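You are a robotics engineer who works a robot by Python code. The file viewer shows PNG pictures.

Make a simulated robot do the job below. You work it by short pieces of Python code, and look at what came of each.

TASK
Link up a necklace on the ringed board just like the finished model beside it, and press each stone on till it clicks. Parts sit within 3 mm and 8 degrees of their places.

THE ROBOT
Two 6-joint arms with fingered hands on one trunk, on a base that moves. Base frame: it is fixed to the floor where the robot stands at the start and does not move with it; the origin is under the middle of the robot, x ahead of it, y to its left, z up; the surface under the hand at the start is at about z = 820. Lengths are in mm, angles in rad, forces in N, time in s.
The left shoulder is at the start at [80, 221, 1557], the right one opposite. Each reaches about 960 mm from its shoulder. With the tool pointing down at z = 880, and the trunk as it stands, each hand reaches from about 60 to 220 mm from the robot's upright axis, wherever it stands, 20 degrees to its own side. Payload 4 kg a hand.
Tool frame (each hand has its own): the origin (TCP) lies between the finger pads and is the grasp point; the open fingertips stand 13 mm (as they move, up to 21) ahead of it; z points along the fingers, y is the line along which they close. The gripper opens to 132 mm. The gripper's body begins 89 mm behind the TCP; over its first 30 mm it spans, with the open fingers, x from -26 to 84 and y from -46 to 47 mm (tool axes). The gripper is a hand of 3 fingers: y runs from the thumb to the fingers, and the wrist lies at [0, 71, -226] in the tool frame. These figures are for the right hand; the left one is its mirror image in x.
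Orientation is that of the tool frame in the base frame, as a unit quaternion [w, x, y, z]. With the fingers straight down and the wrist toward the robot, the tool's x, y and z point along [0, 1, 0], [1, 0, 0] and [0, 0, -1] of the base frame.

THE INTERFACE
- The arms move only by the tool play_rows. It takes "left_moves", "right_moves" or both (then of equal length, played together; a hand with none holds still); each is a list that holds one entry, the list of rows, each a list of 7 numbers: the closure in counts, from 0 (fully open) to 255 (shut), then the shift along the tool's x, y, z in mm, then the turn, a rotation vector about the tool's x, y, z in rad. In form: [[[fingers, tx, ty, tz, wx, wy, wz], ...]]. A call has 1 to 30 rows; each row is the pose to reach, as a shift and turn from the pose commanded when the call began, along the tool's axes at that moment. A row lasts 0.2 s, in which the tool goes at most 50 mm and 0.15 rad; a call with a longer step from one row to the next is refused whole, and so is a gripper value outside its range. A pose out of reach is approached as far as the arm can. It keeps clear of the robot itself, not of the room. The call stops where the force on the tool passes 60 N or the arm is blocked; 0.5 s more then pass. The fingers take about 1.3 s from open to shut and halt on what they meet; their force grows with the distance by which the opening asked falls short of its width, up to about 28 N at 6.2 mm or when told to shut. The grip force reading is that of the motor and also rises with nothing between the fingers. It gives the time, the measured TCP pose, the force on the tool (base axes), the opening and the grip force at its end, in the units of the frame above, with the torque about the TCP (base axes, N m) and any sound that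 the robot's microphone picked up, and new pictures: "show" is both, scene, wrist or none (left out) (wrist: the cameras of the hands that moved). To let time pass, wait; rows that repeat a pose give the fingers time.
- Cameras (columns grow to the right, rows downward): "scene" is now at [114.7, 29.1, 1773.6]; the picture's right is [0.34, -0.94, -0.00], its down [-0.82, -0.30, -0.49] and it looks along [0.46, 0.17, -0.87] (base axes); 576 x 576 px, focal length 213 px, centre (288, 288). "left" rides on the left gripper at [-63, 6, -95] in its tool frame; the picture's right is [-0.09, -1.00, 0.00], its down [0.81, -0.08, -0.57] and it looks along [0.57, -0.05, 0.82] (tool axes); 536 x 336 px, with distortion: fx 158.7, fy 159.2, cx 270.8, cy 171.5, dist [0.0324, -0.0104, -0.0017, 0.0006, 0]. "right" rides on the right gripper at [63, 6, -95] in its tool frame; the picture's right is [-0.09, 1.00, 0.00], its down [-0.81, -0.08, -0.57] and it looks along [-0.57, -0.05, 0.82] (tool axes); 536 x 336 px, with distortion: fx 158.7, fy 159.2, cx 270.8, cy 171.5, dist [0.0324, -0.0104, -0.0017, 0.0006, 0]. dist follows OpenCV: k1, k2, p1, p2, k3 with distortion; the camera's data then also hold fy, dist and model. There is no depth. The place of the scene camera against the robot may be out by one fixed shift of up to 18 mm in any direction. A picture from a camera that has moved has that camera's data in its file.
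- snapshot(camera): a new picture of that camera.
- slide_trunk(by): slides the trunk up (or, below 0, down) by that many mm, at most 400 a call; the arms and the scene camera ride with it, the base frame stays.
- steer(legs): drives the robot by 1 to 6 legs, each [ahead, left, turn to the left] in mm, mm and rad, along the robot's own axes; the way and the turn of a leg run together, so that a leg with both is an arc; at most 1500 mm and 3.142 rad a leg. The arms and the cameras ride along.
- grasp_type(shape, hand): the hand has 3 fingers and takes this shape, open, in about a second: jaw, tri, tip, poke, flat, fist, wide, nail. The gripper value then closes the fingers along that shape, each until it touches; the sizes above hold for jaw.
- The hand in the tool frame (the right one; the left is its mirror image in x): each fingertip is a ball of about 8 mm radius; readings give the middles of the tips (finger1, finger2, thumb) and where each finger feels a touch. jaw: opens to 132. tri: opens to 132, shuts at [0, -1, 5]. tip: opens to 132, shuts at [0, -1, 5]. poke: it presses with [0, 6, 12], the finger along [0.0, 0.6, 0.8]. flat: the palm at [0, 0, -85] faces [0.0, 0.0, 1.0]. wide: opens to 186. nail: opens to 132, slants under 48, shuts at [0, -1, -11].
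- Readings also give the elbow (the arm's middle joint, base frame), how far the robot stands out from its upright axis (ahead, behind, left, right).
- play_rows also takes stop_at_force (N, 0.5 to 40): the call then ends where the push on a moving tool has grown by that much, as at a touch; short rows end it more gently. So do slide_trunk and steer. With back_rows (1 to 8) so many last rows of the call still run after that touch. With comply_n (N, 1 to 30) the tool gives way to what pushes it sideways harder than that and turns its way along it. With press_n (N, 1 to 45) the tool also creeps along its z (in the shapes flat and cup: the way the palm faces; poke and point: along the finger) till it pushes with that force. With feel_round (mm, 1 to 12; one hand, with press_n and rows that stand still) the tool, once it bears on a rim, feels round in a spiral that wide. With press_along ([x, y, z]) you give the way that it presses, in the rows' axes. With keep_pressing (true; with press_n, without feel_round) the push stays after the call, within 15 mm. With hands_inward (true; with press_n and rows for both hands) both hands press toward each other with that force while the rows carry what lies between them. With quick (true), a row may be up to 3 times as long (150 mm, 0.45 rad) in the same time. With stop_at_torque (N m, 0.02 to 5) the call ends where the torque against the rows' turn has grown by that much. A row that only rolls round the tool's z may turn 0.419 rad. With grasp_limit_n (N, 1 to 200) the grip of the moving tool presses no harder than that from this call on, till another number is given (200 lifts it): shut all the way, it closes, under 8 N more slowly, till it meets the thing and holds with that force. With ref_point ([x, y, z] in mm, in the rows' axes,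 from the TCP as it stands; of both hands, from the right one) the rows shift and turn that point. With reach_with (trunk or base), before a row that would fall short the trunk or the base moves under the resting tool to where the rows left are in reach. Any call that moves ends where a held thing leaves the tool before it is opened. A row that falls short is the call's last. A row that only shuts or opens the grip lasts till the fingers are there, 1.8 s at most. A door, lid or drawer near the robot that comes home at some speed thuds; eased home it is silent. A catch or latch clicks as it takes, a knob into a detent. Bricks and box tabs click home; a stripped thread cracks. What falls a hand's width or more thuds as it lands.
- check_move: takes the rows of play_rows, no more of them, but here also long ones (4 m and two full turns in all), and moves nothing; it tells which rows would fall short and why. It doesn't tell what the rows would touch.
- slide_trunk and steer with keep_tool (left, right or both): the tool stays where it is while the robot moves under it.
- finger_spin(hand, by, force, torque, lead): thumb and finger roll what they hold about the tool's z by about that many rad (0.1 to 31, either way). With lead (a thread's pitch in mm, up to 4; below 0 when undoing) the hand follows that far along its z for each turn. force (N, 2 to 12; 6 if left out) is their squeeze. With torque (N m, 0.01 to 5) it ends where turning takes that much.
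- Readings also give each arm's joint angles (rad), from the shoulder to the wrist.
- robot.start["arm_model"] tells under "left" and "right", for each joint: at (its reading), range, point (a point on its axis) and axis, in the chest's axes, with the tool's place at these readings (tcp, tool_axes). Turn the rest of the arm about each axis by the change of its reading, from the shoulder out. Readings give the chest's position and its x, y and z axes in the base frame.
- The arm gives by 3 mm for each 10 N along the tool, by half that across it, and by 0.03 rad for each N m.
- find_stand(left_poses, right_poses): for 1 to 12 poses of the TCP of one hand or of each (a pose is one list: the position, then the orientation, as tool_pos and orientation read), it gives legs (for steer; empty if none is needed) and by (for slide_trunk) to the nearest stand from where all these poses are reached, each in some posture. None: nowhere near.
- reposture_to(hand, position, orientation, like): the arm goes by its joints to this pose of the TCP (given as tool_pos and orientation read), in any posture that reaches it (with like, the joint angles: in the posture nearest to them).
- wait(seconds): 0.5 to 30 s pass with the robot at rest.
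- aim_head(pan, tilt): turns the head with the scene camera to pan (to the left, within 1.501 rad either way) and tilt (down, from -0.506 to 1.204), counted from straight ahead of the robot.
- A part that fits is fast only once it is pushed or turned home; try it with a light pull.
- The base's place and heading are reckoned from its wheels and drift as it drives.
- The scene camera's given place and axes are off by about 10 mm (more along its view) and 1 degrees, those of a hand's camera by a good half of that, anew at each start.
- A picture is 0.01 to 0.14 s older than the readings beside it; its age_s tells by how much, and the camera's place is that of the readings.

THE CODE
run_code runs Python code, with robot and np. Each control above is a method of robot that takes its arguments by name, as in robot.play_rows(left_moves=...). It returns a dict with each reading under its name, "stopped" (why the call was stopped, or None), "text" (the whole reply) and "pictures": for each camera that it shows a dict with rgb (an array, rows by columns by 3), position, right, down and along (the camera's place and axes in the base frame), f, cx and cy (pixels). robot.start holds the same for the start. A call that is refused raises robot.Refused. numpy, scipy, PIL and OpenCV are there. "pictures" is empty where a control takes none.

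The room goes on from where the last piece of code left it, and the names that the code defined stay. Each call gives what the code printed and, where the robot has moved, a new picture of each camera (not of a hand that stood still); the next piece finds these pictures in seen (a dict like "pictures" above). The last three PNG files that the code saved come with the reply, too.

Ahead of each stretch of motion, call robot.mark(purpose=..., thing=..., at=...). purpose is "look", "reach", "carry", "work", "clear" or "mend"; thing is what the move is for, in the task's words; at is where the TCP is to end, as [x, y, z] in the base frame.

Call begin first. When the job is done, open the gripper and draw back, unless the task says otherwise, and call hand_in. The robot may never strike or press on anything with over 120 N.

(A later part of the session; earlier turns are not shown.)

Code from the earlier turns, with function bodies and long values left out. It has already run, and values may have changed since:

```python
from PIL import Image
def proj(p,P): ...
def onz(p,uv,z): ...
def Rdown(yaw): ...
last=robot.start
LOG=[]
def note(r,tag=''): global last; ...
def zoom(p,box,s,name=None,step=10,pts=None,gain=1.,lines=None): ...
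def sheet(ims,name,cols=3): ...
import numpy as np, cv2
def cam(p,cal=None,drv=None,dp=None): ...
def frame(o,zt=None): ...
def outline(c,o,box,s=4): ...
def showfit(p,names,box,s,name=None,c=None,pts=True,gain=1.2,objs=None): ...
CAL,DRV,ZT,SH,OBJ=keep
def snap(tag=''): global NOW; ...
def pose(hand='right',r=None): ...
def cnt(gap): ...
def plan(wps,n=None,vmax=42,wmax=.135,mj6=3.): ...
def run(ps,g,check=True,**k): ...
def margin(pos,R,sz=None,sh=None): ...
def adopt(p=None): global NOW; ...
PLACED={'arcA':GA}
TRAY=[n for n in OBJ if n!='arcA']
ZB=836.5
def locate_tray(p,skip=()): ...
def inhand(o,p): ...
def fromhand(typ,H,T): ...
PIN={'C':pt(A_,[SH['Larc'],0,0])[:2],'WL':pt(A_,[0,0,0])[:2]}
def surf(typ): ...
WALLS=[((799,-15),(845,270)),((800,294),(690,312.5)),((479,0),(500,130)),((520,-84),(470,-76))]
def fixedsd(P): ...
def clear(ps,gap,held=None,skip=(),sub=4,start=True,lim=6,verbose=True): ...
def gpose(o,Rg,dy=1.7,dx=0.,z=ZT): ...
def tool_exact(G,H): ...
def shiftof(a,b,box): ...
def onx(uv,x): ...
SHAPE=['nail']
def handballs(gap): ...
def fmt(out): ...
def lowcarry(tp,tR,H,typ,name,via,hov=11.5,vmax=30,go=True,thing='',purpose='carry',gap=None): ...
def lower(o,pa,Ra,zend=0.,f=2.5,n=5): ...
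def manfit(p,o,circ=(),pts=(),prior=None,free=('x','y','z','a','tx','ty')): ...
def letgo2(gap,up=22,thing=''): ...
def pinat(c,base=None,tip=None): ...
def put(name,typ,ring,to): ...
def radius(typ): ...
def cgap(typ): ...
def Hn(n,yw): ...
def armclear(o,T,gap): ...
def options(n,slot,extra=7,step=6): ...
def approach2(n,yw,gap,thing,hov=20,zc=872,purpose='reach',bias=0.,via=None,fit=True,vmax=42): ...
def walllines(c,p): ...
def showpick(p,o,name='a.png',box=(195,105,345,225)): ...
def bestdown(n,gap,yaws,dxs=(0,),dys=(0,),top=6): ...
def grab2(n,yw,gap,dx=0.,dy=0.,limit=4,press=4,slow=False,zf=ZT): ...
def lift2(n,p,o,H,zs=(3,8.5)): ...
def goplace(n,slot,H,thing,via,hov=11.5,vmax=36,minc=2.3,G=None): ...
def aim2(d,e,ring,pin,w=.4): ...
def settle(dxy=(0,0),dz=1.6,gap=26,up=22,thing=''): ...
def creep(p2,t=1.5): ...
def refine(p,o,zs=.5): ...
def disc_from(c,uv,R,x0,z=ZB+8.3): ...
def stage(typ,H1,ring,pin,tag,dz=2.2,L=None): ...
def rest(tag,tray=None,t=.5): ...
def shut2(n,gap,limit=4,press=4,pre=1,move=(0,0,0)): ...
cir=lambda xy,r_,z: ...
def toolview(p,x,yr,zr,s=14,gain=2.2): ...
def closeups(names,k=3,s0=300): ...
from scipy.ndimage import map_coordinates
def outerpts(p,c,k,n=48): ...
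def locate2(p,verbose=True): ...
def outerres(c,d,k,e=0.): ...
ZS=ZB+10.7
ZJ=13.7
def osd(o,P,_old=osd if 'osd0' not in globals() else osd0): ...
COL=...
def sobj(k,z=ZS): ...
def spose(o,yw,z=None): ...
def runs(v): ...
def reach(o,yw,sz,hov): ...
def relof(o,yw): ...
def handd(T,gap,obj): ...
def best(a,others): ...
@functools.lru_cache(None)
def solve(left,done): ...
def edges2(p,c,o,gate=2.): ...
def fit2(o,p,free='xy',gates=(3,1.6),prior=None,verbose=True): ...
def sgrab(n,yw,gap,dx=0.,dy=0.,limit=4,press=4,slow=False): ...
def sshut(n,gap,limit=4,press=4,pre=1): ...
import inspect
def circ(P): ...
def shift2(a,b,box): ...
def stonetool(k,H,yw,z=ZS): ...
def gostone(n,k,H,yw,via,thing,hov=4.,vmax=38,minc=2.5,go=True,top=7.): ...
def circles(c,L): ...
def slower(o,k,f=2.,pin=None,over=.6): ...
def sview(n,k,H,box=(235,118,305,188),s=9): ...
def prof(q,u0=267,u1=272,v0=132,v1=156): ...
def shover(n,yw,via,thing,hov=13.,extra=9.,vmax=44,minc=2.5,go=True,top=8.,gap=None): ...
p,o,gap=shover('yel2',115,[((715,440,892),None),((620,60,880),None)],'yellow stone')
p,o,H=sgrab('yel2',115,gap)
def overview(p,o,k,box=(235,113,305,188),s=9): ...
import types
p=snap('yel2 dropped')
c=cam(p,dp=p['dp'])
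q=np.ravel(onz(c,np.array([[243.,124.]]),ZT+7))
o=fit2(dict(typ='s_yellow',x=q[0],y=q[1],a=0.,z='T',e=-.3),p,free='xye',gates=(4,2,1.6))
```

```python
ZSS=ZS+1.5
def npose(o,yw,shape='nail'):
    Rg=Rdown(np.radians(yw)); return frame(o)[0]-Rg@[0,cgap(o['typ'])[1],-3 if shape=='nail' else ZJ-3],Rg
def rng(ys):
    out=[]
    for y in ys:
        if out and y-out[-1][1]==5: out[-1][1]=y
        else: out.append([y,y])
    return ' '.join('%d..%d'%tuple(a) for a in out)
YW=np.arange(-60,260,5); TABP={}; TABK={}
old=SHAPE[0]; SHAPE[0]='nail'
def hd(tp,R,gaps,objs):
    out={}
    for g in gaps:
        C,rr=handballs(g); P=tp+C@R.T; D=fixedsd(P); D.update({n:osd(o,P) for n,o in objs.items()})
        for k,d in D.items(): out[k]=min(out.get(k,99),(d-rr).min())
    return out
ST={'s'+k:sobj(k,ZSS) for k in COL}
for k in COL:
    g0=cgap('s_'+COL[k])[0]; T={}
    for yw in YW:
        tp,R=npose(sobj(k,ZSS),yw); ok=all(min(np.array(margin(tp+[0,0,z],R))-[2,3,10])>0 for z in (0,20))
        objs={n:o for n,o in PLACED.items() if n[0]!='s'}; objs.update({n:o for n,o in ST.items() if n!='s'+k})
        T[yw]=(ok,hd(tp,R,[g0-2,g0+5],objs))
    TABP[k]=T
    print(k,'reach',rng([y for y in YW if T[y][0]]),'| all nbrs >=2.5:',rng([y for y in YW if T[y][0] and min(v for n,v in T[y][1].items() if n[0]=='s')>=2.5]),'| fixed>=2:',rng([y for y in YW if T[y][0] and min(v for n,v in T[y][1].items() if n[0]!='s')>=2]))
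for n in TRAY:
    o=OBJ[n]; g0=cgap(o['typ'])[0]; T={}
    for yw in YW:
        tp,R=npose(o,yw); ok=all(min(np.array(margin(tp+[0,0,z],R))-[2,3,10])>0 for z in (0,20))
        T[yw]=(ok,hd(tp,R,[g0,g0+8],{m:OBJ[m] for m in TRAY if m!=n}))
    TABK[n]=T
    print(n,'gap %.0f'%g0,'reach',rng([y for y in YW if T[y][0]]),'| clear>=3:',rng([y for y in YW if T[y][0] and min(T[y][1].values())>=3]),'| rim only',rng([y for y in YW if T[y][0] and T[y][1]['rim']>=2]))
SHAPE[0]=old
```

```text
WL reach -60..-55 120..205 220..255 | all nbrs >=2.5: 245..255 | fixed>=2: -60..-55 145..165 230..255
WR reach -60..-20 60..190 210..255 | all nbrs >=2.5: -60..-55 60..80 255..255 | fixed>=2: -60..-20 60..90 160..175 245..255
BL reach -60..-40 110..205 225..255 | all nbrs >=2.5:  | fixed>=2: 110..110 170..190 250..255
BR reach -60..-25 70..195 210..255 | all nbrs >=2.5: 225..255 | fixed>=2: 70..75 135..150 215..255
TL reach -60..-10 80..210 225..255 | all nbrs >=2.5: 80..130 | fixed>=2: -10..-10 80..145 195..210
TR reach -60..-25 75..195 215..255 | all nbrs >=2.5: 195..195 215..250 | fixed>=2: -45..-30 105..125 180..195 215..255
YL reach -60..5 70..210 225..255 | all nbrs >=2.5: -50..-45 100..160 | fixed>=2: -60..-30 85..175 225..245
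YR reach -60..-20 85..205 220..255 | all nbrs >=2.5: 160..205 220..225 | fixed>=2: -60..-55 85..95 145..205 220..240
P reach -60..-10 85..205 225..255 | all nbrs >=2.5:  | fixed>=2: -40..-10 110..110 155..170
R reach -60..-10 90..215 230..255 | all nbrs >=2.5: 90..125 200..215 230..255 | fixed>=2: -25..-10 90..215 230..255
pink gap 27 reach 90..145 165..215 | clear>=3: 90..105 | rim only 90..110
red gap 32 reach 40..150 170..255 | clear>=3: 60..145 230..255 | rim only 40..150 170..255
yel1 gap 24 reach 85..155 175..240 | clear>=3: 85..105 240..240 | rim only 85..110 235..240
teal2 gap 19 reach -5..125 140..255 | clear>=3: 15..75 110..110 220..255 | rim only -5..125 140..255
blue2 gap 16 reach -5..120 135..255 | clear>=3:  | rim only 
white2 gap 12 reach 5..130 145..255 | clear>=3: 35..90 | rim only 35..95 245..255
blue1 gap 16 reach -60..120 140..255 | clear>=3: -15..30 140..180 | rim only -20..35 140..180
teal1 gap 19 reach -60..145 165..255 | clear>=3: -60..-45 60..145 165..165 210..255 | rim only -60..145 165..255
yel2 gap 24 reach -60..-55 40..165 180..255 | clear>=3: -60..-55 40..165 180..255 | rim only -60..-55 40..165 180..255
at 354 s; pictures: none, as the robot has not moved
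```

```python
for k in ['P','BL','BR','TR','YL','YR','TL','WR','R']:
    print(k)
    for y in YW:
        ok,D=TABP[k][y]
        if ok and 60<=y<=215 and min(v for n,v in D.items() if n[0]!='s')>=1.3 and (k in('P','BL','BR') or y%10==0): print('  ',y,{n:round(float(v),1) for n,v in D.items() if v<4.5})
```

```text
P
   85 {'L4': 1.5, 'L5': 3.1, 'cen': 1.4, 'sYL': -9.3, 'sYR': -7.3}
   90 {'L4': 3.0, 'L5': 3.1, 'cen': 1.4, 'sYL': -8.5, 'sYR': -7.3}
   95 {'L4': 3.9, 'L5': 3.7, 'cen': 1.4, 'sYL': -6.9, 'sYR': -6.8, 'sR': 2.7}
   100 {'L4': 4.2, 'cen': 1.4, 'pend': 4.1, 'sYL': -5.0, 'sYR': -5.8, 'sR': 0.9}
   105 {'cen': 1.8, 'pend': 3.1, 'sYL': -3.3, 'sYR': -4.6, 'sR': -1.0}
   110 {'cen': 2.5, 'pend': 2.2, 'sYL': -1.3, 'sYR': -3.0, 'sR': -2.9}
   115 {'cen': 3.4, 'pend': 1.6, 'sYL': 0.5, 'sYR': -1.0, 'sR': -4.8}
   120 {'cen': 4.5, 'pend': 1.4, 'sYL': 2.3, 'sYR': 1.1, 'sR': -6.6}
   125 {'pend': 1.4, 'sYL': 4.2, 'sYR': 3.2, 'sR': -7.8}
   130 {'pend': 1.4, 'sR': -8.8}
   135 {'pend': 1.4, 'sR': -9.2}
   140 {'pend': 1.4, 'sR': -9.3}
   145 {'pend': 1.4, 'sR': -9.1}
   150 {'pend': 1.7, 'sR': -8.6}
   155 {'pend': 2.5, 'sR': -7.7}
   160 {'pend': 3.6, 'sR': -6.3}
   165 {'pend': 3.5, 'sR': -6.5}
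   170 {'pend': 2.4, 'sR': -7.9}
   175 {'pend': 1.7, 'sR': -8.8}
   180 {'pend': 1.4, 'sR': -9.2}
   185 {'pend': 1.4, 'sR': -9.3}
   190 {'pend': 1.4, 'sR': -9.2}
   195 {'pend': 1.4, 'sYL': 4.0, 'sR': -8.7}
   200 {'pend': 1.4, 'sYL': 1.9, 'sYR': 3.2, 'sR': -7.8}
   205 {'cen': 4.0, 'pend': 1.4, 'sYL': -0.2, 'sYR': 1.4, 'sR': -6.4}
BL
   110 {'L3': 4.5, 'L1': 2.3, 'sWL': 4.2, 'sTL': 0.2}
   115 {'L3': 3.9, 'L1': 1.8, 'sWL': 2.4, 'sTL': -1.0}
   120 {'L3': 3.3, 'L1': 1.5, 'sWL': 0.7, 'sTL': -2.4}
   125 {'L3': 2.8, 'L1': 1.4, 'sWL': -1.0, 'sTL': -3.8}
   130 {'arcA': 4.3, 'L3': 2.4, 'L1': 1.4, 'L4': 4.5, 'sWL': -2.7, 'sTL': -5.0}
   135 {'arcA': 3.0, 'L3': 2.2, 'L1': 1.4, 'L4': 3.9, 'sWL': -4.4, 'sTL': -6.7}
   140 {'arcA': 1.8, 'L3': 2.1, 'L1': 1.4, 'L4': 3.6, 'sWL': -5.8, 'sTL': -7.9}
   170 {'arcA': 2.3, 'L3': 2.1, 'L1': 2.5, 'sWL': -5.0, 'sTL': -6.7}
   175 {'arcA': 3.6, 'L3': 2.3, 'L1': 3.3, 'sWL': -3.3, 'sTL': -5.4}
   180 {'L3': 2.6, 'L1': 4.2, 'sWL': -1.6, 'sTL': -3.9}
   185 {'L3': 3.1, 'L1': 3.3, 'sWL': 0.1, 'sTL': -5.5}
   190 {'L3': 3.6, 'L1': 2.5, 'sWL': 1.8, 'sTL': -6.7}
   195 {'L3': 4.2, 'L1': 1.6, 'sWL': 3.5, 'sTL': -7.6}
BR
   70 {'L2': 4.0, 'L6': 2.9, 'sWR': 3.9, 'sTR': 1.1}
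   75 {'L6': 2.2, 'sTR': -0.2}
   80 {'L6': 1.8, 'sTR': -1.4}
   85 {'L6': 1.5, 'sTR': -2.8}
   90 {'L6': 1.4, 'sTR': -4.2}
   95 {'L6': 1.4, 'L5': 4.2, 'sTR': -5.4}
   100 {'L6': 1.4, 'L5': 3.7, 'sTR': -7.0}
   105 {'L6': 1.4, 'L5': 3.4, 'sTR': -8.5}
   130 {'L2': 3.7, 'L6': 1.6, 'sWR': 2.1, 'sTR': -7.7}
   135 {'L2': 3.1, 'L6': 2.6, 'sWR': 0.4, 'sTR': -6.7}
   140 {'L2': 2.7, 'L6': 3.4, 'sWR': -1.2, 'sTR': -5.4}
   145 {'arcB': 4.2, 'L2': 2.3, 'L6': 4.1, 'sWR': -3.0, 'sTR': -4.1}
   150 {'arcB': 2.9, 'L2': 2.1, 'L6': 3.2, 'sWR': -4.7, 'sTR': -5.7}
   155 {'arcB': 1.7, 'L2': 2.1, 'L6': 2.4, 'sWR': -6.0, 'sTR': -6.7}
   185 {'arcB': 2.5, 'L2': 2.1, 'L6': 1.4, 'L5': 3.4, 'sWR': -4.5, 'sTR': -8.2}
   190 {'arcB': 3.8, 'L2': 2.4, 'L6': 1.4, 'L5': 3.7, 'sWR': -2.8, 'sTR': -6.7}
   195 {'L2': 2.7, 'L6': 1.4, 'L5': 4.3, 'sWR': -1.0, 'sTR': -5.2}
   210 {'L2': 4.4, 'L6': 1.8, 'sWR': 4.1, 'sTR': -1.2}
   215 {'L6': 2.4, 'sTR': -0.0}
TR
   80 {'L5': 1.4, 'cen': 4.4, 'sYR': -8.8}
   100 {'L5': 1.3, 'sYR': -9.1}
   110 {'L6': 3.8, 'L5': 2.9, 'sBR': 1.7, 'sYR': -6.7}
   120 {'L6': 2.7, 'L5': 3.5, 'sBR': -2.1, 'sYR': -5.8}
   130 {'L2': 3.7, 'L6': 2.1, 'L5': 1.9, 'sBR': -5.3, 'sYR': -8.5}
   150 {'L2': 2.0, 'L6': 2.1, 'L5': 1.4, 'cen': 4.3, 'sBR': -6.8, 'sYR': -9.2}
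   160 {'L2': 3.9, 'L6': 2.1, 'L5': 1.4, 'sBR': -5.1, 'sYR': -7.2}
   170 {'L6': 2.7, 'L5': 1.4, 'sBR': -1.7, 'sYR': -4.5}
   180 {'L6': 4.0, 'L5': 2.2, 'sBR': 2.0, 'sYR': -1.4}
   190 {'L5': 3.7, 'sYR': 1.4}
YL
   70 {'L1': 4.0, 'L4': 1.4, 'cen': 2.2, 'sTL': -6.1, 'sP': -5.7}
   80 {'L4': 1.8, 'cen': 3.2, 'sTL': -2.8, 'sP': -2.9}
   90 {'L4': 3.3, 'sTL': 0.6, 'sP': 0.9}
   100 {'sTL': 4.0}
   110 {}
   120 {}
   130 {}
   140 {}
   150 {}
   160 {'sP': 3.8}
   170 {'cen': 3.3, 'sTL': 2.6, 'sP': 0.4, 'sR': 3.9}
   180 {'L4': 3.3, 'cen': 1.9, 'sTL': -1.3, 'sP': -3.0, 'sR': 3.0}
   190 {'L4': 2.2, 'cen': 1.4, 'sTL': -4.9, 'sP': -6.3, 'sR': 4.4}
   200 {'L1': 2.5, 'L4': 2.1, 'cen': 1.4, 'sTL': -6.8, 'sP': -8.9}
   210 {'L1': 2.1, 'L4': 2.1, 'cen': 1.4, 'sTL': -7.1, 'sP': -9.6, 'sR': 3.1}
YR
   90 {'L5': 3.2, 'cen': 3.7, 'sTR': -1.4, 'sP': -6.0}
   100 {'L5': 2.2, 'cen': 1.8, 'sTR': -5.0, 'sP': -8.6, 'sR': 3.3}
   110 {'L6': 2.5, 'L5': 2.1, 'cen': 1.4, 'sTR': -6.8, 'sP': -9.6, 'sR': 2.3}
   120 {'L6': 2.1, 'L5': 2.1, 'cen': 1.4, 'sTR': -7.2, 'sP': -9.1, 'sR': 3.7}
   130 {'L6': 3.9, 'L5': 2.1, 'cen': 1.4, 'sTR': -5.8, 'sP': -6.9}
   140 {'L5': 2.8, 'cen': 1.7, 'sTR': -2.8, 'sP': -3.6, 'sR': 2.5}
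   150 {'L5': 4.2, 'cen': 3.1, 'sTR': 1.1, 'sP': -0.1, 'sR': 2.7}
   160 {'sP': 3.2}
   170 {}
   180 {}
   190 {}
   200 {}
TL
   80 {}
   90 {}
   100 {}
   110 {}
   120 {}
   130 {'L4': 4.4, 'sYL': 2.6}
   140 {'L4': 2.7, 'sBL': 4.0, 'sYL': -0.4}
   150 {'L1': 3.2, 'L4': 1.6, 'sBL': 0.3, 'sYL': -3.4}
   160 {'L1': 2.3, 'L4': 1.4, 'sBL': -3.6, 'sYL': -6.2}
   170 {'L3': 2.8, 'L1': 2.1, 'L4': 1.4, 'cen': 4.4, 'sBL': -6.1, 'sYL': -8.7}
   190 {'L3': 2.8, 'L1': 2.1, 'L4': 1.3, 'sBL': -6.1, 'sYL': -9.1}
   200 {'L1': 2.3, 'L4': 2.8, 'sBL': -3.5, 'sYL': -6.8}
   210 {'L1': 3.3, 'L4': 3.6, 'sBL': 0.4, 'sYL': -5.7}
WR
   60 {'arcB': 3.9}
   70 {'arcB': 3.9}
   80 {'arcB': 4.1, 'L2': 3.4, 'sBR': 2.7}
   90 {'L2': 2.3, 'sBR': 0.1}
   100 {'L2': 1.5, 'sBR': -2.1}
   110 {'L2': 1.4, 'L6': 4.1, 'sBR': -4.5}
   120 {'L2': 1.4, 'L6': 3.0, 'sBR': -6.8}
   160 {'L2': 3.0, 'sBR': -5.7}
   170 {'L2': 3.7, 'sBR': -4.3}
   180 {'L2': 1.9, 'sBR': -7.0}
R
   90 {}
   100 {}
   110 {}
   120 {}
   130 {'sP': 1.5}
   140 {'pend': 3.2, 'sP': -3.0}
   150 {'pend': 2.1, 'sP': -5.8}
   160 {'cen': 4.1, 'pend': 2.1, 'sP': -7.3}
   170 {'pend': 2.1, 'sP': -6.7}
   180 {'pend': 2.6, 'sP': -4.4}
   190 {'pend': 4.4, 'sP': -0.5}
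   200 {'sP': 4.2}
   210 {}
at 354 s; pictures: none, as the robot has not moved
```

```python
def nhover(n,yw,via,thing,hov=15.,extra=9.,vmax=44,minc=2.5,go=True,top=8.,gap=None,purpose='reach',nrows=None):
    o=OBJ[n]; g,Rg=npose(o,yw); gap=gap or cgap(o['typ'])[0]+extra; tp=g+[0,0,hov]
    via=[(np.array(a,float) if a[0]>100 else g+a,yw if b=='e' else b) for a,b in via]
    ps=plan(via+[(tp+[0,0,top],yw)],n=nrows,mj6=2.,wmax=.135,vmax=vmax); ps+=[(tp+[0,0,top*.3],Rg),(tp,Rg)]
    out=clear(ps,gap,verbose=False); print(len(ps),'rows gap %.1f'%gap,fmt(out),'| down',fmt(clear([(tp,Rg),(g,Rg)],gap,start=False,verbose=False)),'to',g,yw,margin(g,Rg))
    if any(v[0]<minc and v[1]>.6 for v in out.values()): raise RuntimeError('too close')
    if not go: return ps
    robot.mark(purpose=purpose,thing=thing,at=list(g)); r=run(ps,cnt(gap))
    p=snap(n+' hover'); locate_tray(p,[n]); adopt(); o=fit2(dict(o,e=-.2),p,free='xye',prior=dict(e=(-.2,.3))); print('moved',o['x']-OBJ[n]['x'],o['y']-OBJ[n]['y'],'| off',pose()[0]-npose(o,yw)[0]); OBJ[n]=o
    showpick(p,o); return p,o,gap
robot.mark(purpose='mend',thing='yellow stone',at=list(npose(OBJ['yel2'],120)[0]))
r=note(robot.grasp_type(shape='nail',hand='right')); SHAPE[0]='nail'
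p,o,gap=nhover('yel2',120,[],'yellow stone',purpose='mend',nrows=5,top=12.)
```

```text
t 354.8 stop None | pos [618.4 259.4 864.4] yaw 117.2 z [-0.01 -0.01 -1.  ] F [0.8, 0.4, -0.2] gap 131.4 grip 0.1 {}
7 rows gap 32.8 {} | down {'hand-yel2': (4.0, 1.0)} to [605.09 231.01 822.51] 120 (np.float64(50.8), np.float64(69.4), 162)
ik err max 0.1 qmin [-0.18 -0.24  0.    1.63 -0.69 -1.3  -1.84] qmax [-0.09 -0.2   0.    1.68 -0.67 -1.15 -1.77] end [-0.09 -0.23  0.    1.63 -0.68 -1.15 -1.82]
t 356.9 stop None | pos [604.9 230.2 837. ] yaw 120.0 z [-0.  0. -1.] F [0.3, 0.9, 0.2] gap 33.6 grip 0.1 {}
located: dp [-0.28 -0.25 -0.13 -0.03 -0.11  0.75] n 151 med 0.07 []
s_yellow x=604.50(0.07) y=232.97(0.07) e=-0.43(0.06) n 97 med 0.13
moved 0.05215415495001707 0.8410726317485455 | off [-0.56 -1.   14.17]
at 357 s; pictures: scene, right, a.png
```

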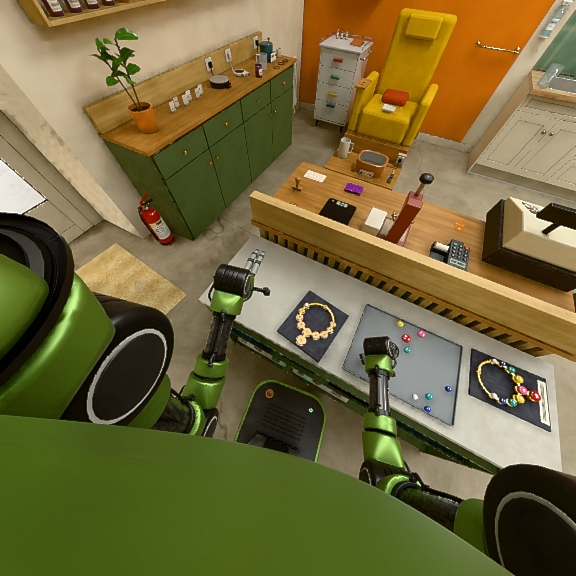

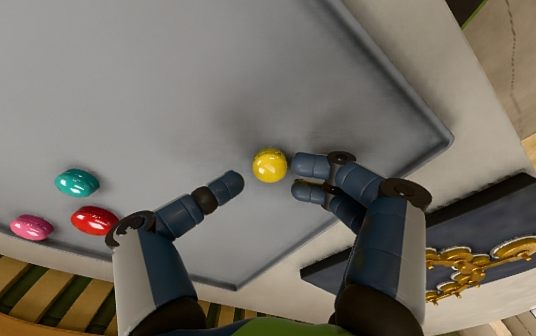

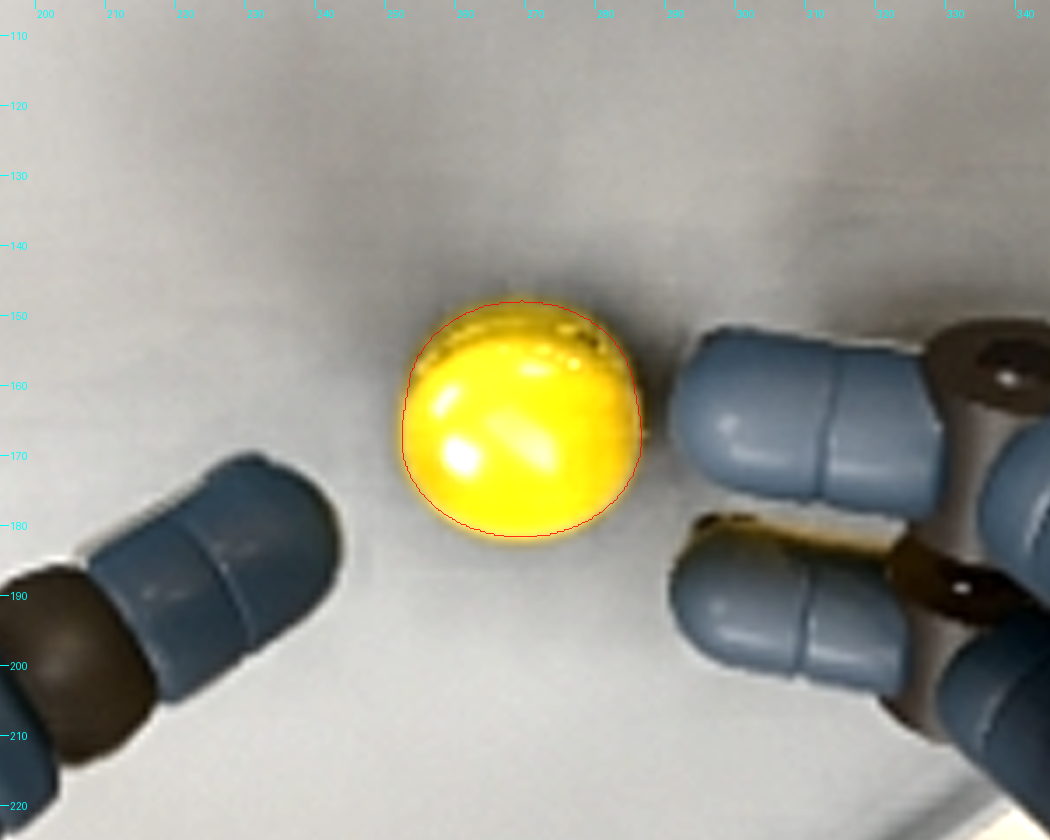

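```python
def ngrab(n,yw,gap,dx=0.,dy=0.,limit=4,press=4,slow=False):
    o=OBJ[n]; g,Rg=npose(o,yw); g=g+Rg@[dx,dy,0]; p0,R0=pose()
    ps=[(np.r_[g[:2],p0[2]+(g[2]+.8-p0[2])*b],Rg) for b in (.2,.6,.9,1)]
    r=run(ps,cnt(gap),check=False,**(dict(stop_at_force=3) if slow else {}))
    if r['right_tool_pos'][2]>g[2]+3.8 or r['right_force'][2]>8:
        p=snap(n+' blocked'); locate_tray(p,[n]); adopt(); showpick(p,o); print('BLOCKED',pose()[0]-g); return p,o,None
    return nshut(n,gap,limit,press)
def nshut(n,gap,limit=4,press=4,pre=1):
    o=OBJ[n]
    r=run([pose()]*(pre+3),[cnt(gap)]*pre+[255]*3,check=False,press_n=press,grasp_limit_n=limit)
    if r['right_grasp_force']<.7*limit: r=run([pose()]*2,255,check=False,press_n=press)
    p=snap(n+' shut'); print(r['right_fingertips'],circ(r['right_fingertips'])); locate_tray(p,[n]); adopt(); T=pose(); q=T[0]+T[1]@[0,cgap(o['typ'])[1],0]
    o=fit2(dict(o,x=q[0],y=q[1]),p,free='xye',prior=dict(e=(-.1,.3))); H=inhand(o,p); print('in hand',H[0]); OBJ[n]=o
    p0,R0=pose(); r=run([(p0+[0,0,z],R0) for z in (3,8.5)],255,check=False); print(r['right_fingertips'],circ(r['right_fingertips']))
    p2=snap(n+' lifted'); locate_tray(p2,[n]); adopt(); box=(228,138,312,214); c=cam(p,dp=p['dp'])
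    o2=fit2(dict(fromhand(o['typ'],H,pose()),e=o['e']),p2,free='xy'); H2=inhand(o2,p2); print('lifted',H2[0])
    sheet([zoom(p,box,8,gain=1.15,lines=outline(c,o,box)),showfit(p2,[dict(fromhand(o['typ'],H,pose()),e=o['e'])],box,8,pts=False,gain=1.15)],'a.png')
    return p,o,H
p,o,H=ngrab('yel2',120,gap)
```

```text
t 358.1 stop None | pos [606.3 232.6 823.5] yaw 120.1 z [ 0.01 -0.01 -1.  ] F [0.0, -0.4, -1.0] gap 33.1 grip 0.0 {}
t 359.6 stop None | pos [605.6 232.6 821.4] yaw 120.1 z [ 0.01 -0.01 -1.  ] F [-1.2, -0.2, 4.0] gap 21.4 grip 3.9 {'right_touch': [[8.1, 13.0, -7.7], [-7.1, 13.0, -9.8], [-0.2, -14.3, -7.2]]}
[[12.4, 18.7, -11.5], [-11.7, 17.9, -10.6], [-0.5, -19.4, -13.4]] (array([0.91, 1.36]), np.float64(20.803626136230182))
located: dp [-0.06 -1.3   1.03  1.18  1.1   2.  ] n 181 med 0.10 []
s_yellow x=604.37(0.07) y=233.36(0.09) e=-0.35(0.07) n 67 med 0.11
in hand [-0.44  1.92 -2.8 ]
t 361.1 stop None | pos [606.5 233.1 829.4] yaw 120.1 z [ 0.01 -0.01 -1.  ] F [1.0, 0.0, 0.3] gap 20.8 grip 3.6 {'right_touch': [[7.9, 12.8, -9.8], [-7.2, 12.5, -10.5], [-0.3, -12.4, -9.2]]}
[[12.4, 18.7, -11.5], [-11.7, 17.9, -10.6], [0.0, -19.1, -11.7]] (array([0.91, 1.54]), np.float64(20.656402444534216))
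located: dp [-0.45 -0.97  0.55  0.75  0.61  1.82] n 178 med 0.06 []
s_yellow x=604.38(0.08) y=233.75(0.10) n 66 med 0.13
lifted [-0.08  2.24 -2.8 ]
at 361 s; pictures: scene, right, a.png
```

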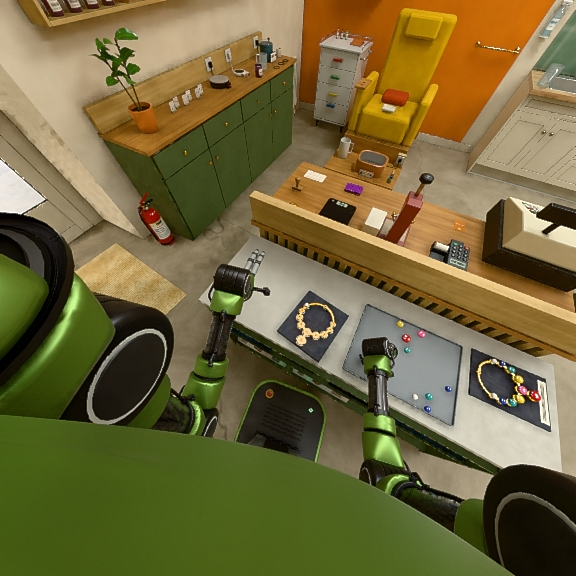

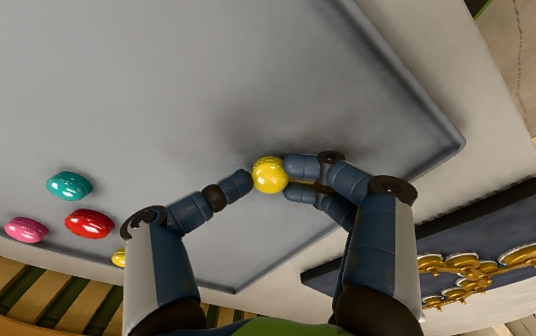

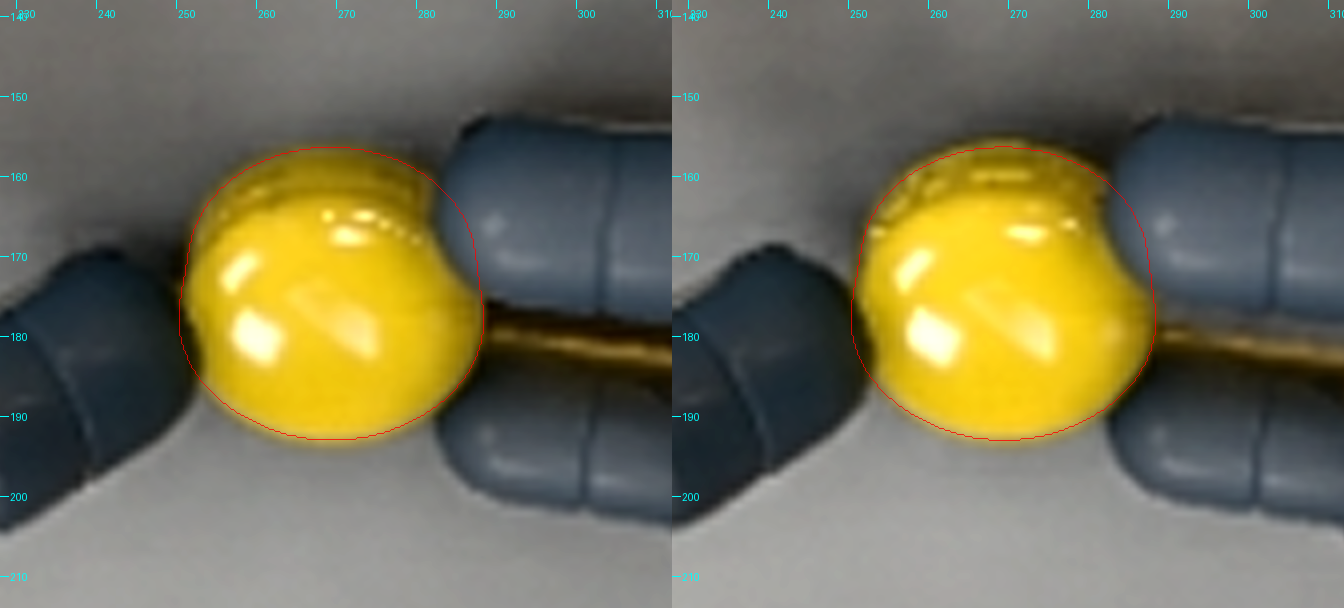

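```python
r=robot.snapshot(camera='right'); print([k for k in r.keys()]); print(r['text'])
TT=[last['right_touch']]
for i in range(3):
    r=robot.wait(seconds=.5); TT.append(r['right_touch']); print(r['right_fingertips'],r['right_touch'],r['right_grasp_force'],r['right_force'])
last=r
print(np.mean(TT,0)); p=snap('yel2 held'); locate_tray(p,['yel2']); adopt(); print(shift2(LOG[-2],p,(254,160,281,192)))
```

```text
['stopped', 'text', 'taken', 'pictures']
taken
[[12.4, 18.7, -11.5], [-11.7, 17.9, -10.6], [0.0, -19.1, -11.7]] [[7.6, 12.7, -9.0], [-6.2, 12.7, -9.3], [-0.2, -12.2, -9.0]] 4.4 [0.3, 0.7, 0.1]
[[12.4, 18.7, -11.5], [-11.7, 17.9, -10.6], [0.0, -19.1, -11.7]] [[6.9, 13.0, -9.2], [-7.3, 12.4, -9.3], [0.0, -11.9, -9.0]] 3.5 [-0.3, 0.1, -0.2]
[[12.4, 18.7, -11.5], [-11.7, 17.9, -10.6], [0.0, -19.1, -11.7]] [[7.2, 13.2, -9.0], [-6.8, 13.2, -10.0], [-0.3, -11.7, -9.1]] 3.8 [-0.3, -0.4, 0.0]
[[  7.4   12.93  -9.25]
 [ -6.88  12.7   -9.78]
 [ -0.2  -12.05  -9.07]]
located: dp [-0.53 -0.98  0.45  0.66  0.62  1.86] n 178 med 0.08 []
[0.01 0.  ]
at 363 s; pictures: scene
```

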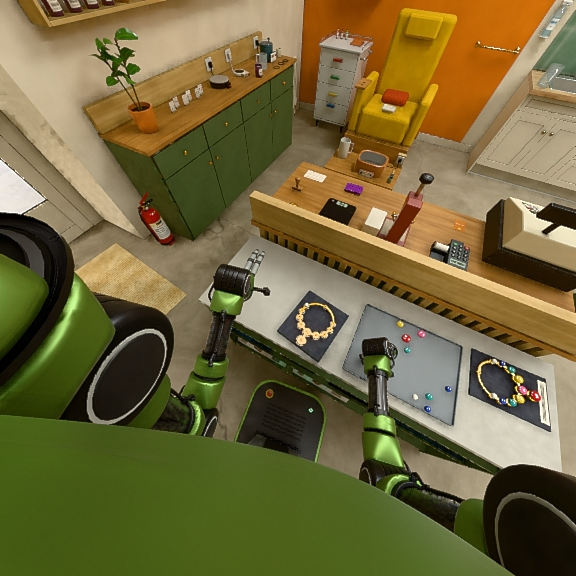

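```python
for k in ['TW','WALLS','TRAYC','TN']:
    if k in globals(): print(k,globals()[k])
Image.fromarray(p['rgb']).resize((1072,672),Image.BICUBIC).save('b.png')
c=cam(p,dp=p['dp']); zoom(p,(230,60,500,310),4,'a.png',step=20,lines=walllines(c,p))
```

```text
WALLS [((799, -15), (845, 270)), ((800, 294), (690, 312.5)), ((479, 0), (500, 130)), ((520, -84), (470, -76))]
at 363 s; pictures: b.png, a.png
```

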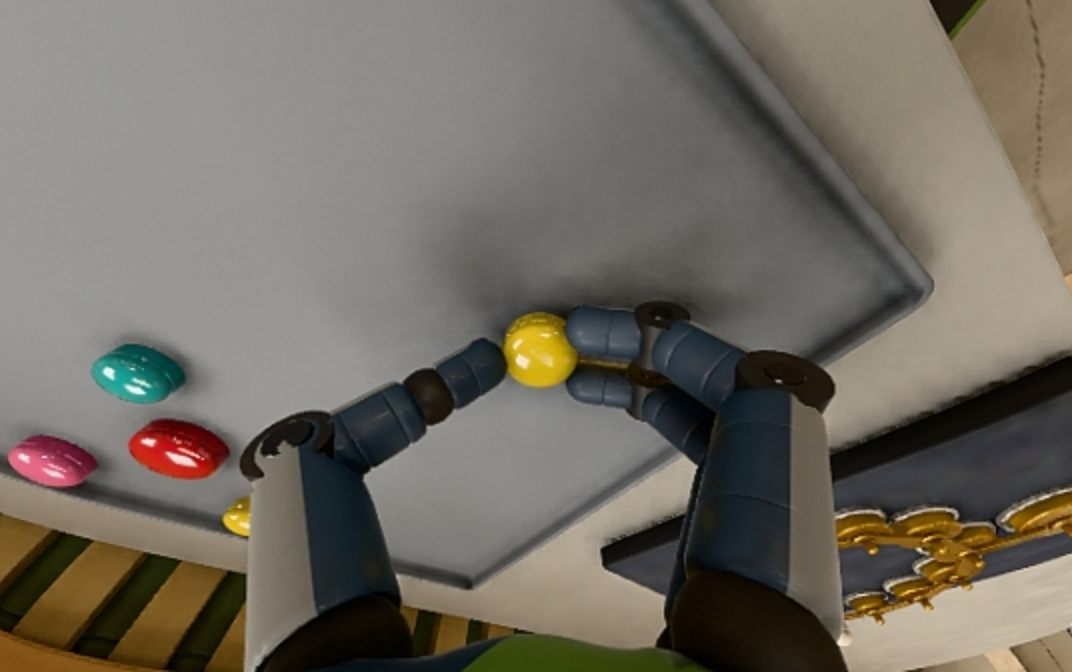

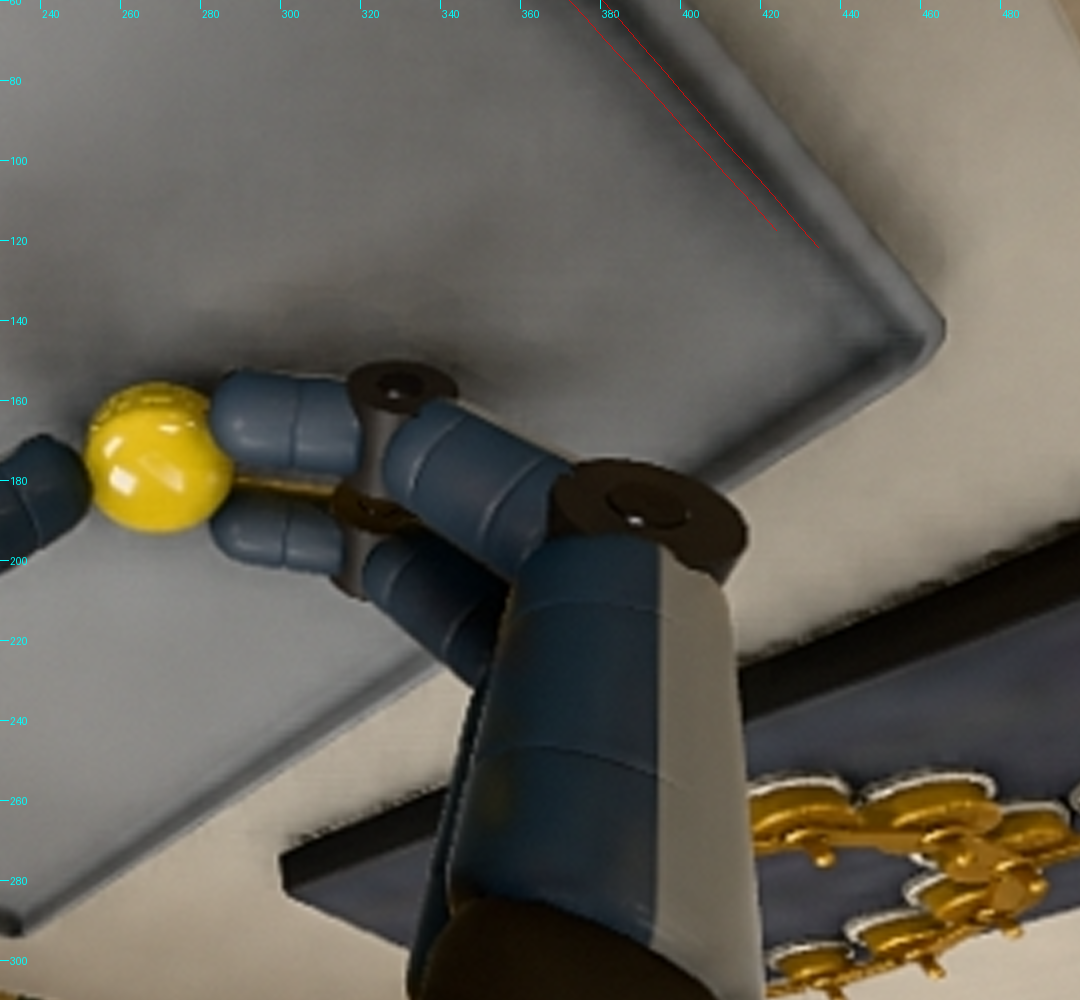

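```python
def wall(i):
    a,b=[np.array(v,float) for v in WALLS[i]]; u=(b-a)/np.linalg.norm(b-a); n=np.array([u[1],-u[0]]); n*=np.sign(n@(a-[650,110])); return a,u,n
def wallprof(p,i,ss,z=ZT+8):
    c=cam(p,dp=p['dp']); a,u,n=wall(i); d=np.arange(-10,12.01,.5); im=p['rgb'].astype(np.float32); out=[]
    for s in ss:
        P=np.array([[np.r_[a+u*(s+t)+n*x,z] for x in d] for t in np.linspace(-8,8,9)]); uv=proj(c,P.reshape(-1,3))
        V=np.stack([map_coordinates(im[...,k],[uv[:,1],uv[:,0]],order=1) for k in range(3)],1).reshape(9,len(d),3).mean(0); out.append(V)
        print('s',s,'at',(a+u*s).round(0),'uv',uv.mean(0).round(0)); print('  grey',V.mean(1).round().astype(int)[::2]); print('  r-b ',(V[:,0]-V[:,2]).round().astype(int)[::2])
    print('  d   ',d[::2].astype(int))
wallprof(p,1,[20,80,110,215,235,255])
sheet([zoom(p,(395,130,475,200),9,gain=1.3),zoom(p,(270,210,350,280),9,gain=1.3)],'a.png')
```

```text
s 20 at [780. 297.] uv [258. 279.]
  grey [ 94  87  81  75  72  73  74  76  81  92 105 115 123 136 149 155 157 156 156 156 156 157 157]
  r-b  [ 2  2  3  3  4  4  4  4  4  5  7 10 14 18 22 26 29 30 31 31 32 32 33]
s 80 at [721. 307.] uv [284. 263.]
  grey [104  96  88  81  79  80  82  84  91 103 116 127 136 150 163 168 168 167 166 166 165 166 166]
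  r-b  [ 1  1  2  1  2  2  2  2  3  4  6  9 12 17 21 24 26 27 28 28 28 28 28]
s 110 at [692. 312.] uv [300. 252.]
  grey [108 101  92  85  82  84  86  88  94 107 122 130 136 148 160 164 164 163 163 163 163 163 162]
  r-b  [ 1  1  1  1  1  2  2  2  3  4  5  8 12 16 20 23 25 26 26 26 26 26 26]
s 215 at [588. 330.] uv [384. 199.]
  grey [21 22 24 27 36 38 34 33 32 33 34 34 35 35 36 37 38 40 41 44 44 46 47]
  r-b  [ -4  -6  -7  -9 -11 -12 -13 -14 -14 -14 -14 -14 -14 -14 -14 -13 -12 -11 -10  -8  -7  -5  -4]
s 235 at [568. 333.] uv [408. 184.]
  grey [42 37 31 28 27 29 31 33 36 42 49 53 55 64 71 74 73 74 76 76 77 77 78]
  r-b  [10 10 10 11 11 11 12 11 12 12 12 12 14 17 19 20 21 21 21 22 22 22 22]
s 255 at [549. 336.] uv [436. 166.]
  grey [ 62  53  46  40  40  45  50  55  62  78  94 100 106 132 143 141 141 143 144 145 146 146 147]
  r-b  [ 1  1  1  2  3  4  4  5  5  5  6  7 12 18 22 24 25 25 25 25 25 25 25]
  d    [-10  -9  -8  -7  -6  -5  -4  -3  -2  -1   0   1   2   3   4   5   6   7   8   9  10  11  12]
at 363 s; pictures: a.png
```

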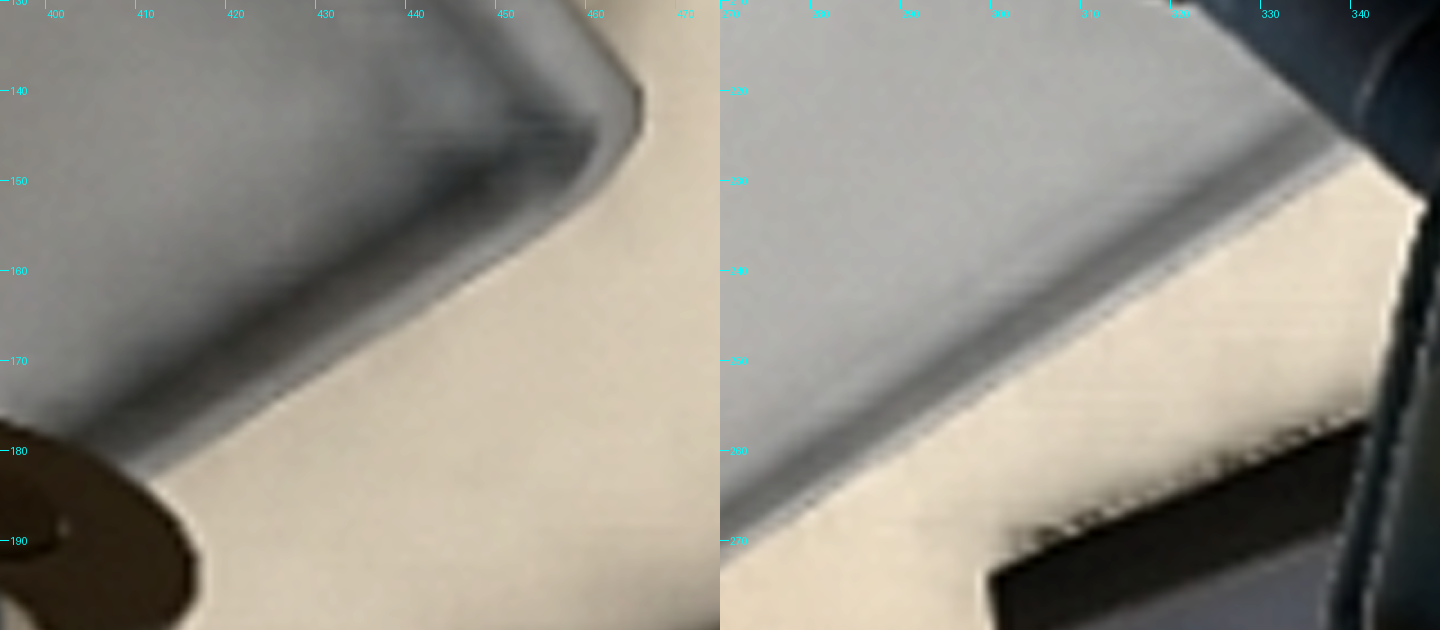

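```python
ZRIM=ZT+8
def rimtool(i,s,H,yw,z,dc=.9,bias=3.):
    a,u,n=wall(i); Rg=Rdown(np.radians(yw)); sg=np.sign(n@Rg[:2,1]); xy=a+u*s+n*(dc+sg*bias); return np.r_[xy,z]-Rg@H[0],Rg
def gorim(n,i,s,H,yw,via,thing,hov=3.,vmax=30,top=4.,go=True,dc=.9,bias=3.,minc=1.8,nrows=None):
    typ=OBJ[n]['typ']; tp,tR=rimtool(i,s,H,yw,ZRIM+hov,dc,bias)
    via=[(np.array(a,float) if a[0]>100 else tp+a,yw if b=='e' else b) for a,b in via]
    ps=plan(via+[(tp+[0,0,top],yw)],n=nrows,mj6=2.,wmax=.12,vmax=vmax); ps+=[(tp,tR)]
    out=clear(ps,last['right_finger_gap']+3,(typ,H),skip=[n],verbose=False); print(len(ps),'rows',fmt(out),'to',tp,yw,margin(tp,tR))
    if any(v[0]<minc and v[1]>.6 for v in out.values()): raise RuntimeError('too close')
    if not go: return ps
    robot.mark(purpose='carry',thing=thing,at=list(tp)); r=run(ps,255)
    p=snap(n+' over rim'); locate_tray(p,[n]); adopt(); o=fromhand(typ,H,pose()); o['e']=-.2; a,u,nn=wall(i)
    print('stone d %.1f'%((np.array([o['x'],o['y']])-a)@nn),'over rim %.1f'%(o['z']-ZRIM),'tips',r['right_fingertips']); showpick(p,o,box=(195,110,345,240))
    return p,o
H=(np.array([.1,2.,-2.5]),H[1])
p,o=gorim('yel2',1,187,H,105,[((610,275,836),None)],'yellow stone')
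wallprof(p,1,[130,150,225,245])
```

```text
6 rows {'held-rim': (2.9, 6.0)} to [616.85 326.95 834.01] 105 (np.float64(28.4), np.float64(92.7), 144)
ik err max 0.0 qmin [-0.4  -0.21  0.    1.5  -0.71 -1.52 -1.73] qmax [-0.15 -0.09  0.    1.6  -0.69 -1.2  -1.38] end [-0.4  -0.09  0.    1.5  -0.69 -1.51 -1.38]
t 364.2 stop None | pos [618.8 326.6 834.2] yaw 105.1 z [-0.    0.01 -1.  ] F [0.1, 0.4, 0.1] gap 20.6 grip 3.5 {'right_touch': [[7.9, 12.5, -6.7], [-7.5, 13.0, -10.5], [0.3, -12.4, -8.3]]}
located: dp [-0.38 -0.87  0.86  1.42 -0.    1.23] n 133 med 0.09 []
stone d 3.3 over rim 3.8 tips [[12.4, 18.7, -11.5], [-11.7, 17.9, -10.6], [0.0, -19.1, -11.7]]
s 130 at [672. 316.] uv [248. 213.]
  grey [133 131 129 126 124 122 118 109  94  90 116 139 128 105 127 133 133 134 137 141 146 150 153]
  r-b  [ 3  3  2  2  1  1  1  1  1  1  2  3  6 11 16 19 21 21 22 23 24 25 25]
s 150 at [652. 319.] uv [254. 199.]
  grey [ 74  80  86  91  97 106 109 102  89  83 108 128 114  94 120 128 129 130 133 138 143 146 149]
  r-b  [-6 -4 -3 -1  1  1  1  1  1  2  2  2  4  9 15 19 20 21 21 23 24 24 25]
s 225 at [578. 331.] uv [287. 119.]
  grey [101 102 101  99  96  95  94  88  76  74 102 112  90  49  33  36  41  41  44  56  59  61  64]
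  r-b  [ 3  3  3  2  2  0  0  0  0  2  3  4  5 10 15 18 18 19 20 22 23 23 22]
s 245 at [558. 335.] uv [301.  85.]
  grey [ 95  94  94  92  89  87  86  81  71  68  97 106  87  52  62  65  71  72  83  91  93  95  99]
  r-b  [ 3  4  4  4  3  1  0  0  1  2  4  4  5 10 14 16 16 18 19 21 21 21 21]
  d    [-10  -9  -8  -7  -6  -5  -4  -3  -2  -1   0   1   2   3   4   5   6   7   8   9  10  11  12]
at 364 s; pictures: scene, right, a.png
```

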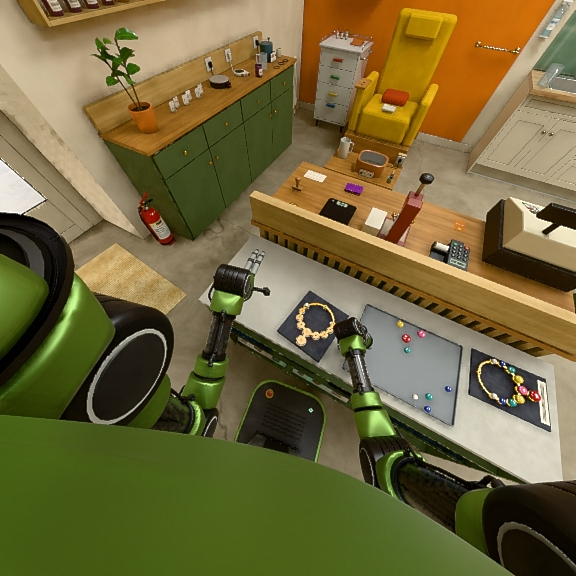

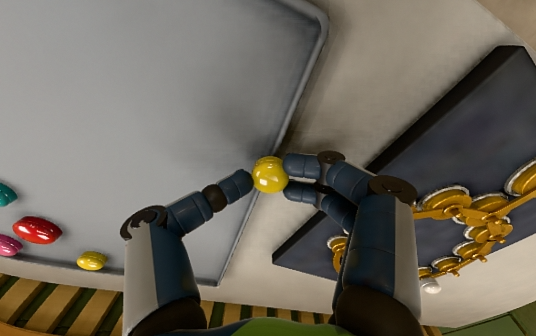

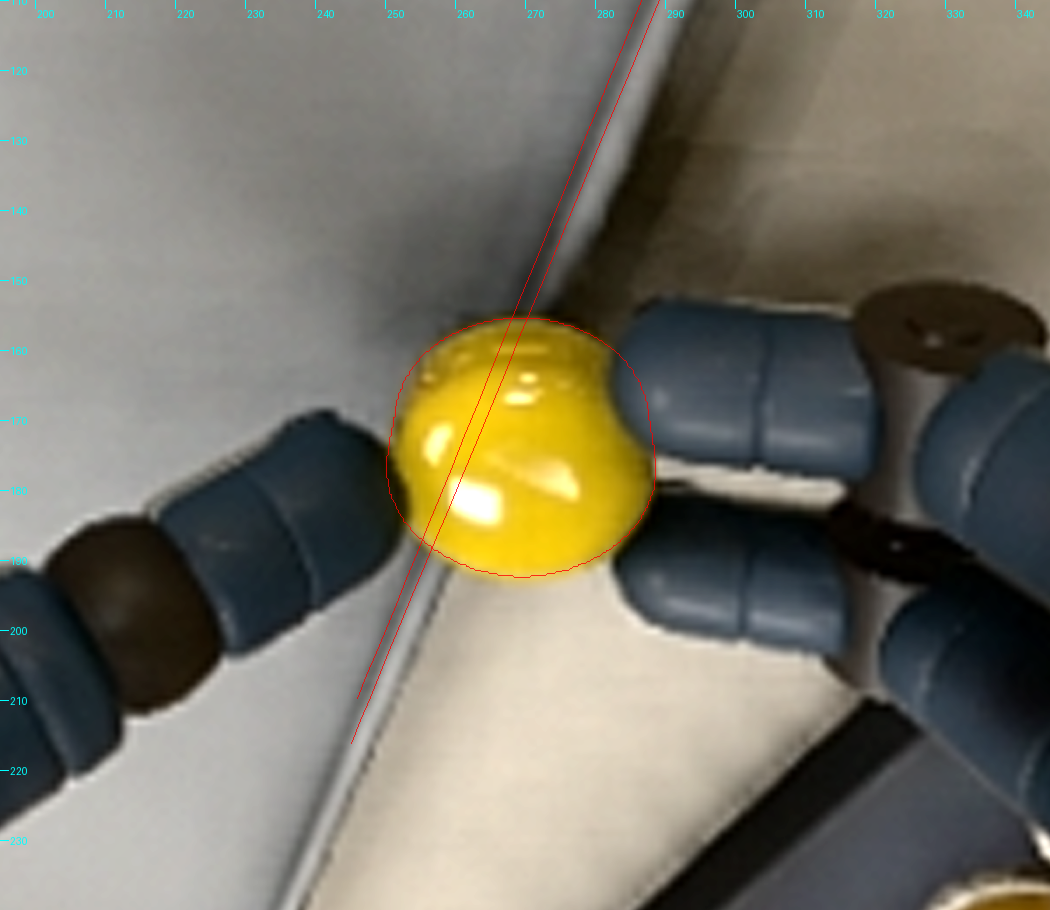

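```python
pA=p; a_,u_,n_=wall(1); p0,R0=pose(); q=p0+np.r_[n_*.6,0]
robot.mark(purpose='work',thing='yellow stone',at=list(q-[0,0,6]))
r=run([(q-[0,0,z],R0) for z in (2.5,5,7,8.1)],255,check=False); print(r['right_fingertips'],r['right_moment'])
p=snap('yel2 on rim'); locate_tray(p,['yel2']); adopt(); print(pose()[0],'bottom in tool z',pose()[0][2]-ZRIM)
box=(228,138,312,214); sheet([zoom(pA,box,8,gain=1.15),zoom(p,box,8,gain=1.15)],'a.png'); print(shift2(pA,p,(254,160,281,192)))
```

```text
t 365.4 stop None | pos [617.9 327.6 827.9] yaw 105.2 z [-0.    0.01 -1.  ] F [-1.4, 0.9, 1.8] gap 20.6 grip 3.9 {'right_touch': [[7.9, 13.2, -11.2], [-6.8, 13.0, -11.5], [-0.2, -11.1, -12.5]]}
[[12.4, 18.7, -11.5], [-11.7, 17.9, -10.6], [0.4, -17.8, -11.0]] [0.03, -0.02, -0.03]
located: dp [-0.15 -0.48  0.8   0.93  0.76  0.68] n 117 med 0.08 []
[617.34 327.51 828.27] bottom in tool z -5.237534215258165
[-1.8   3.72]
at 365 s; pictures: scene, right, a.png
```

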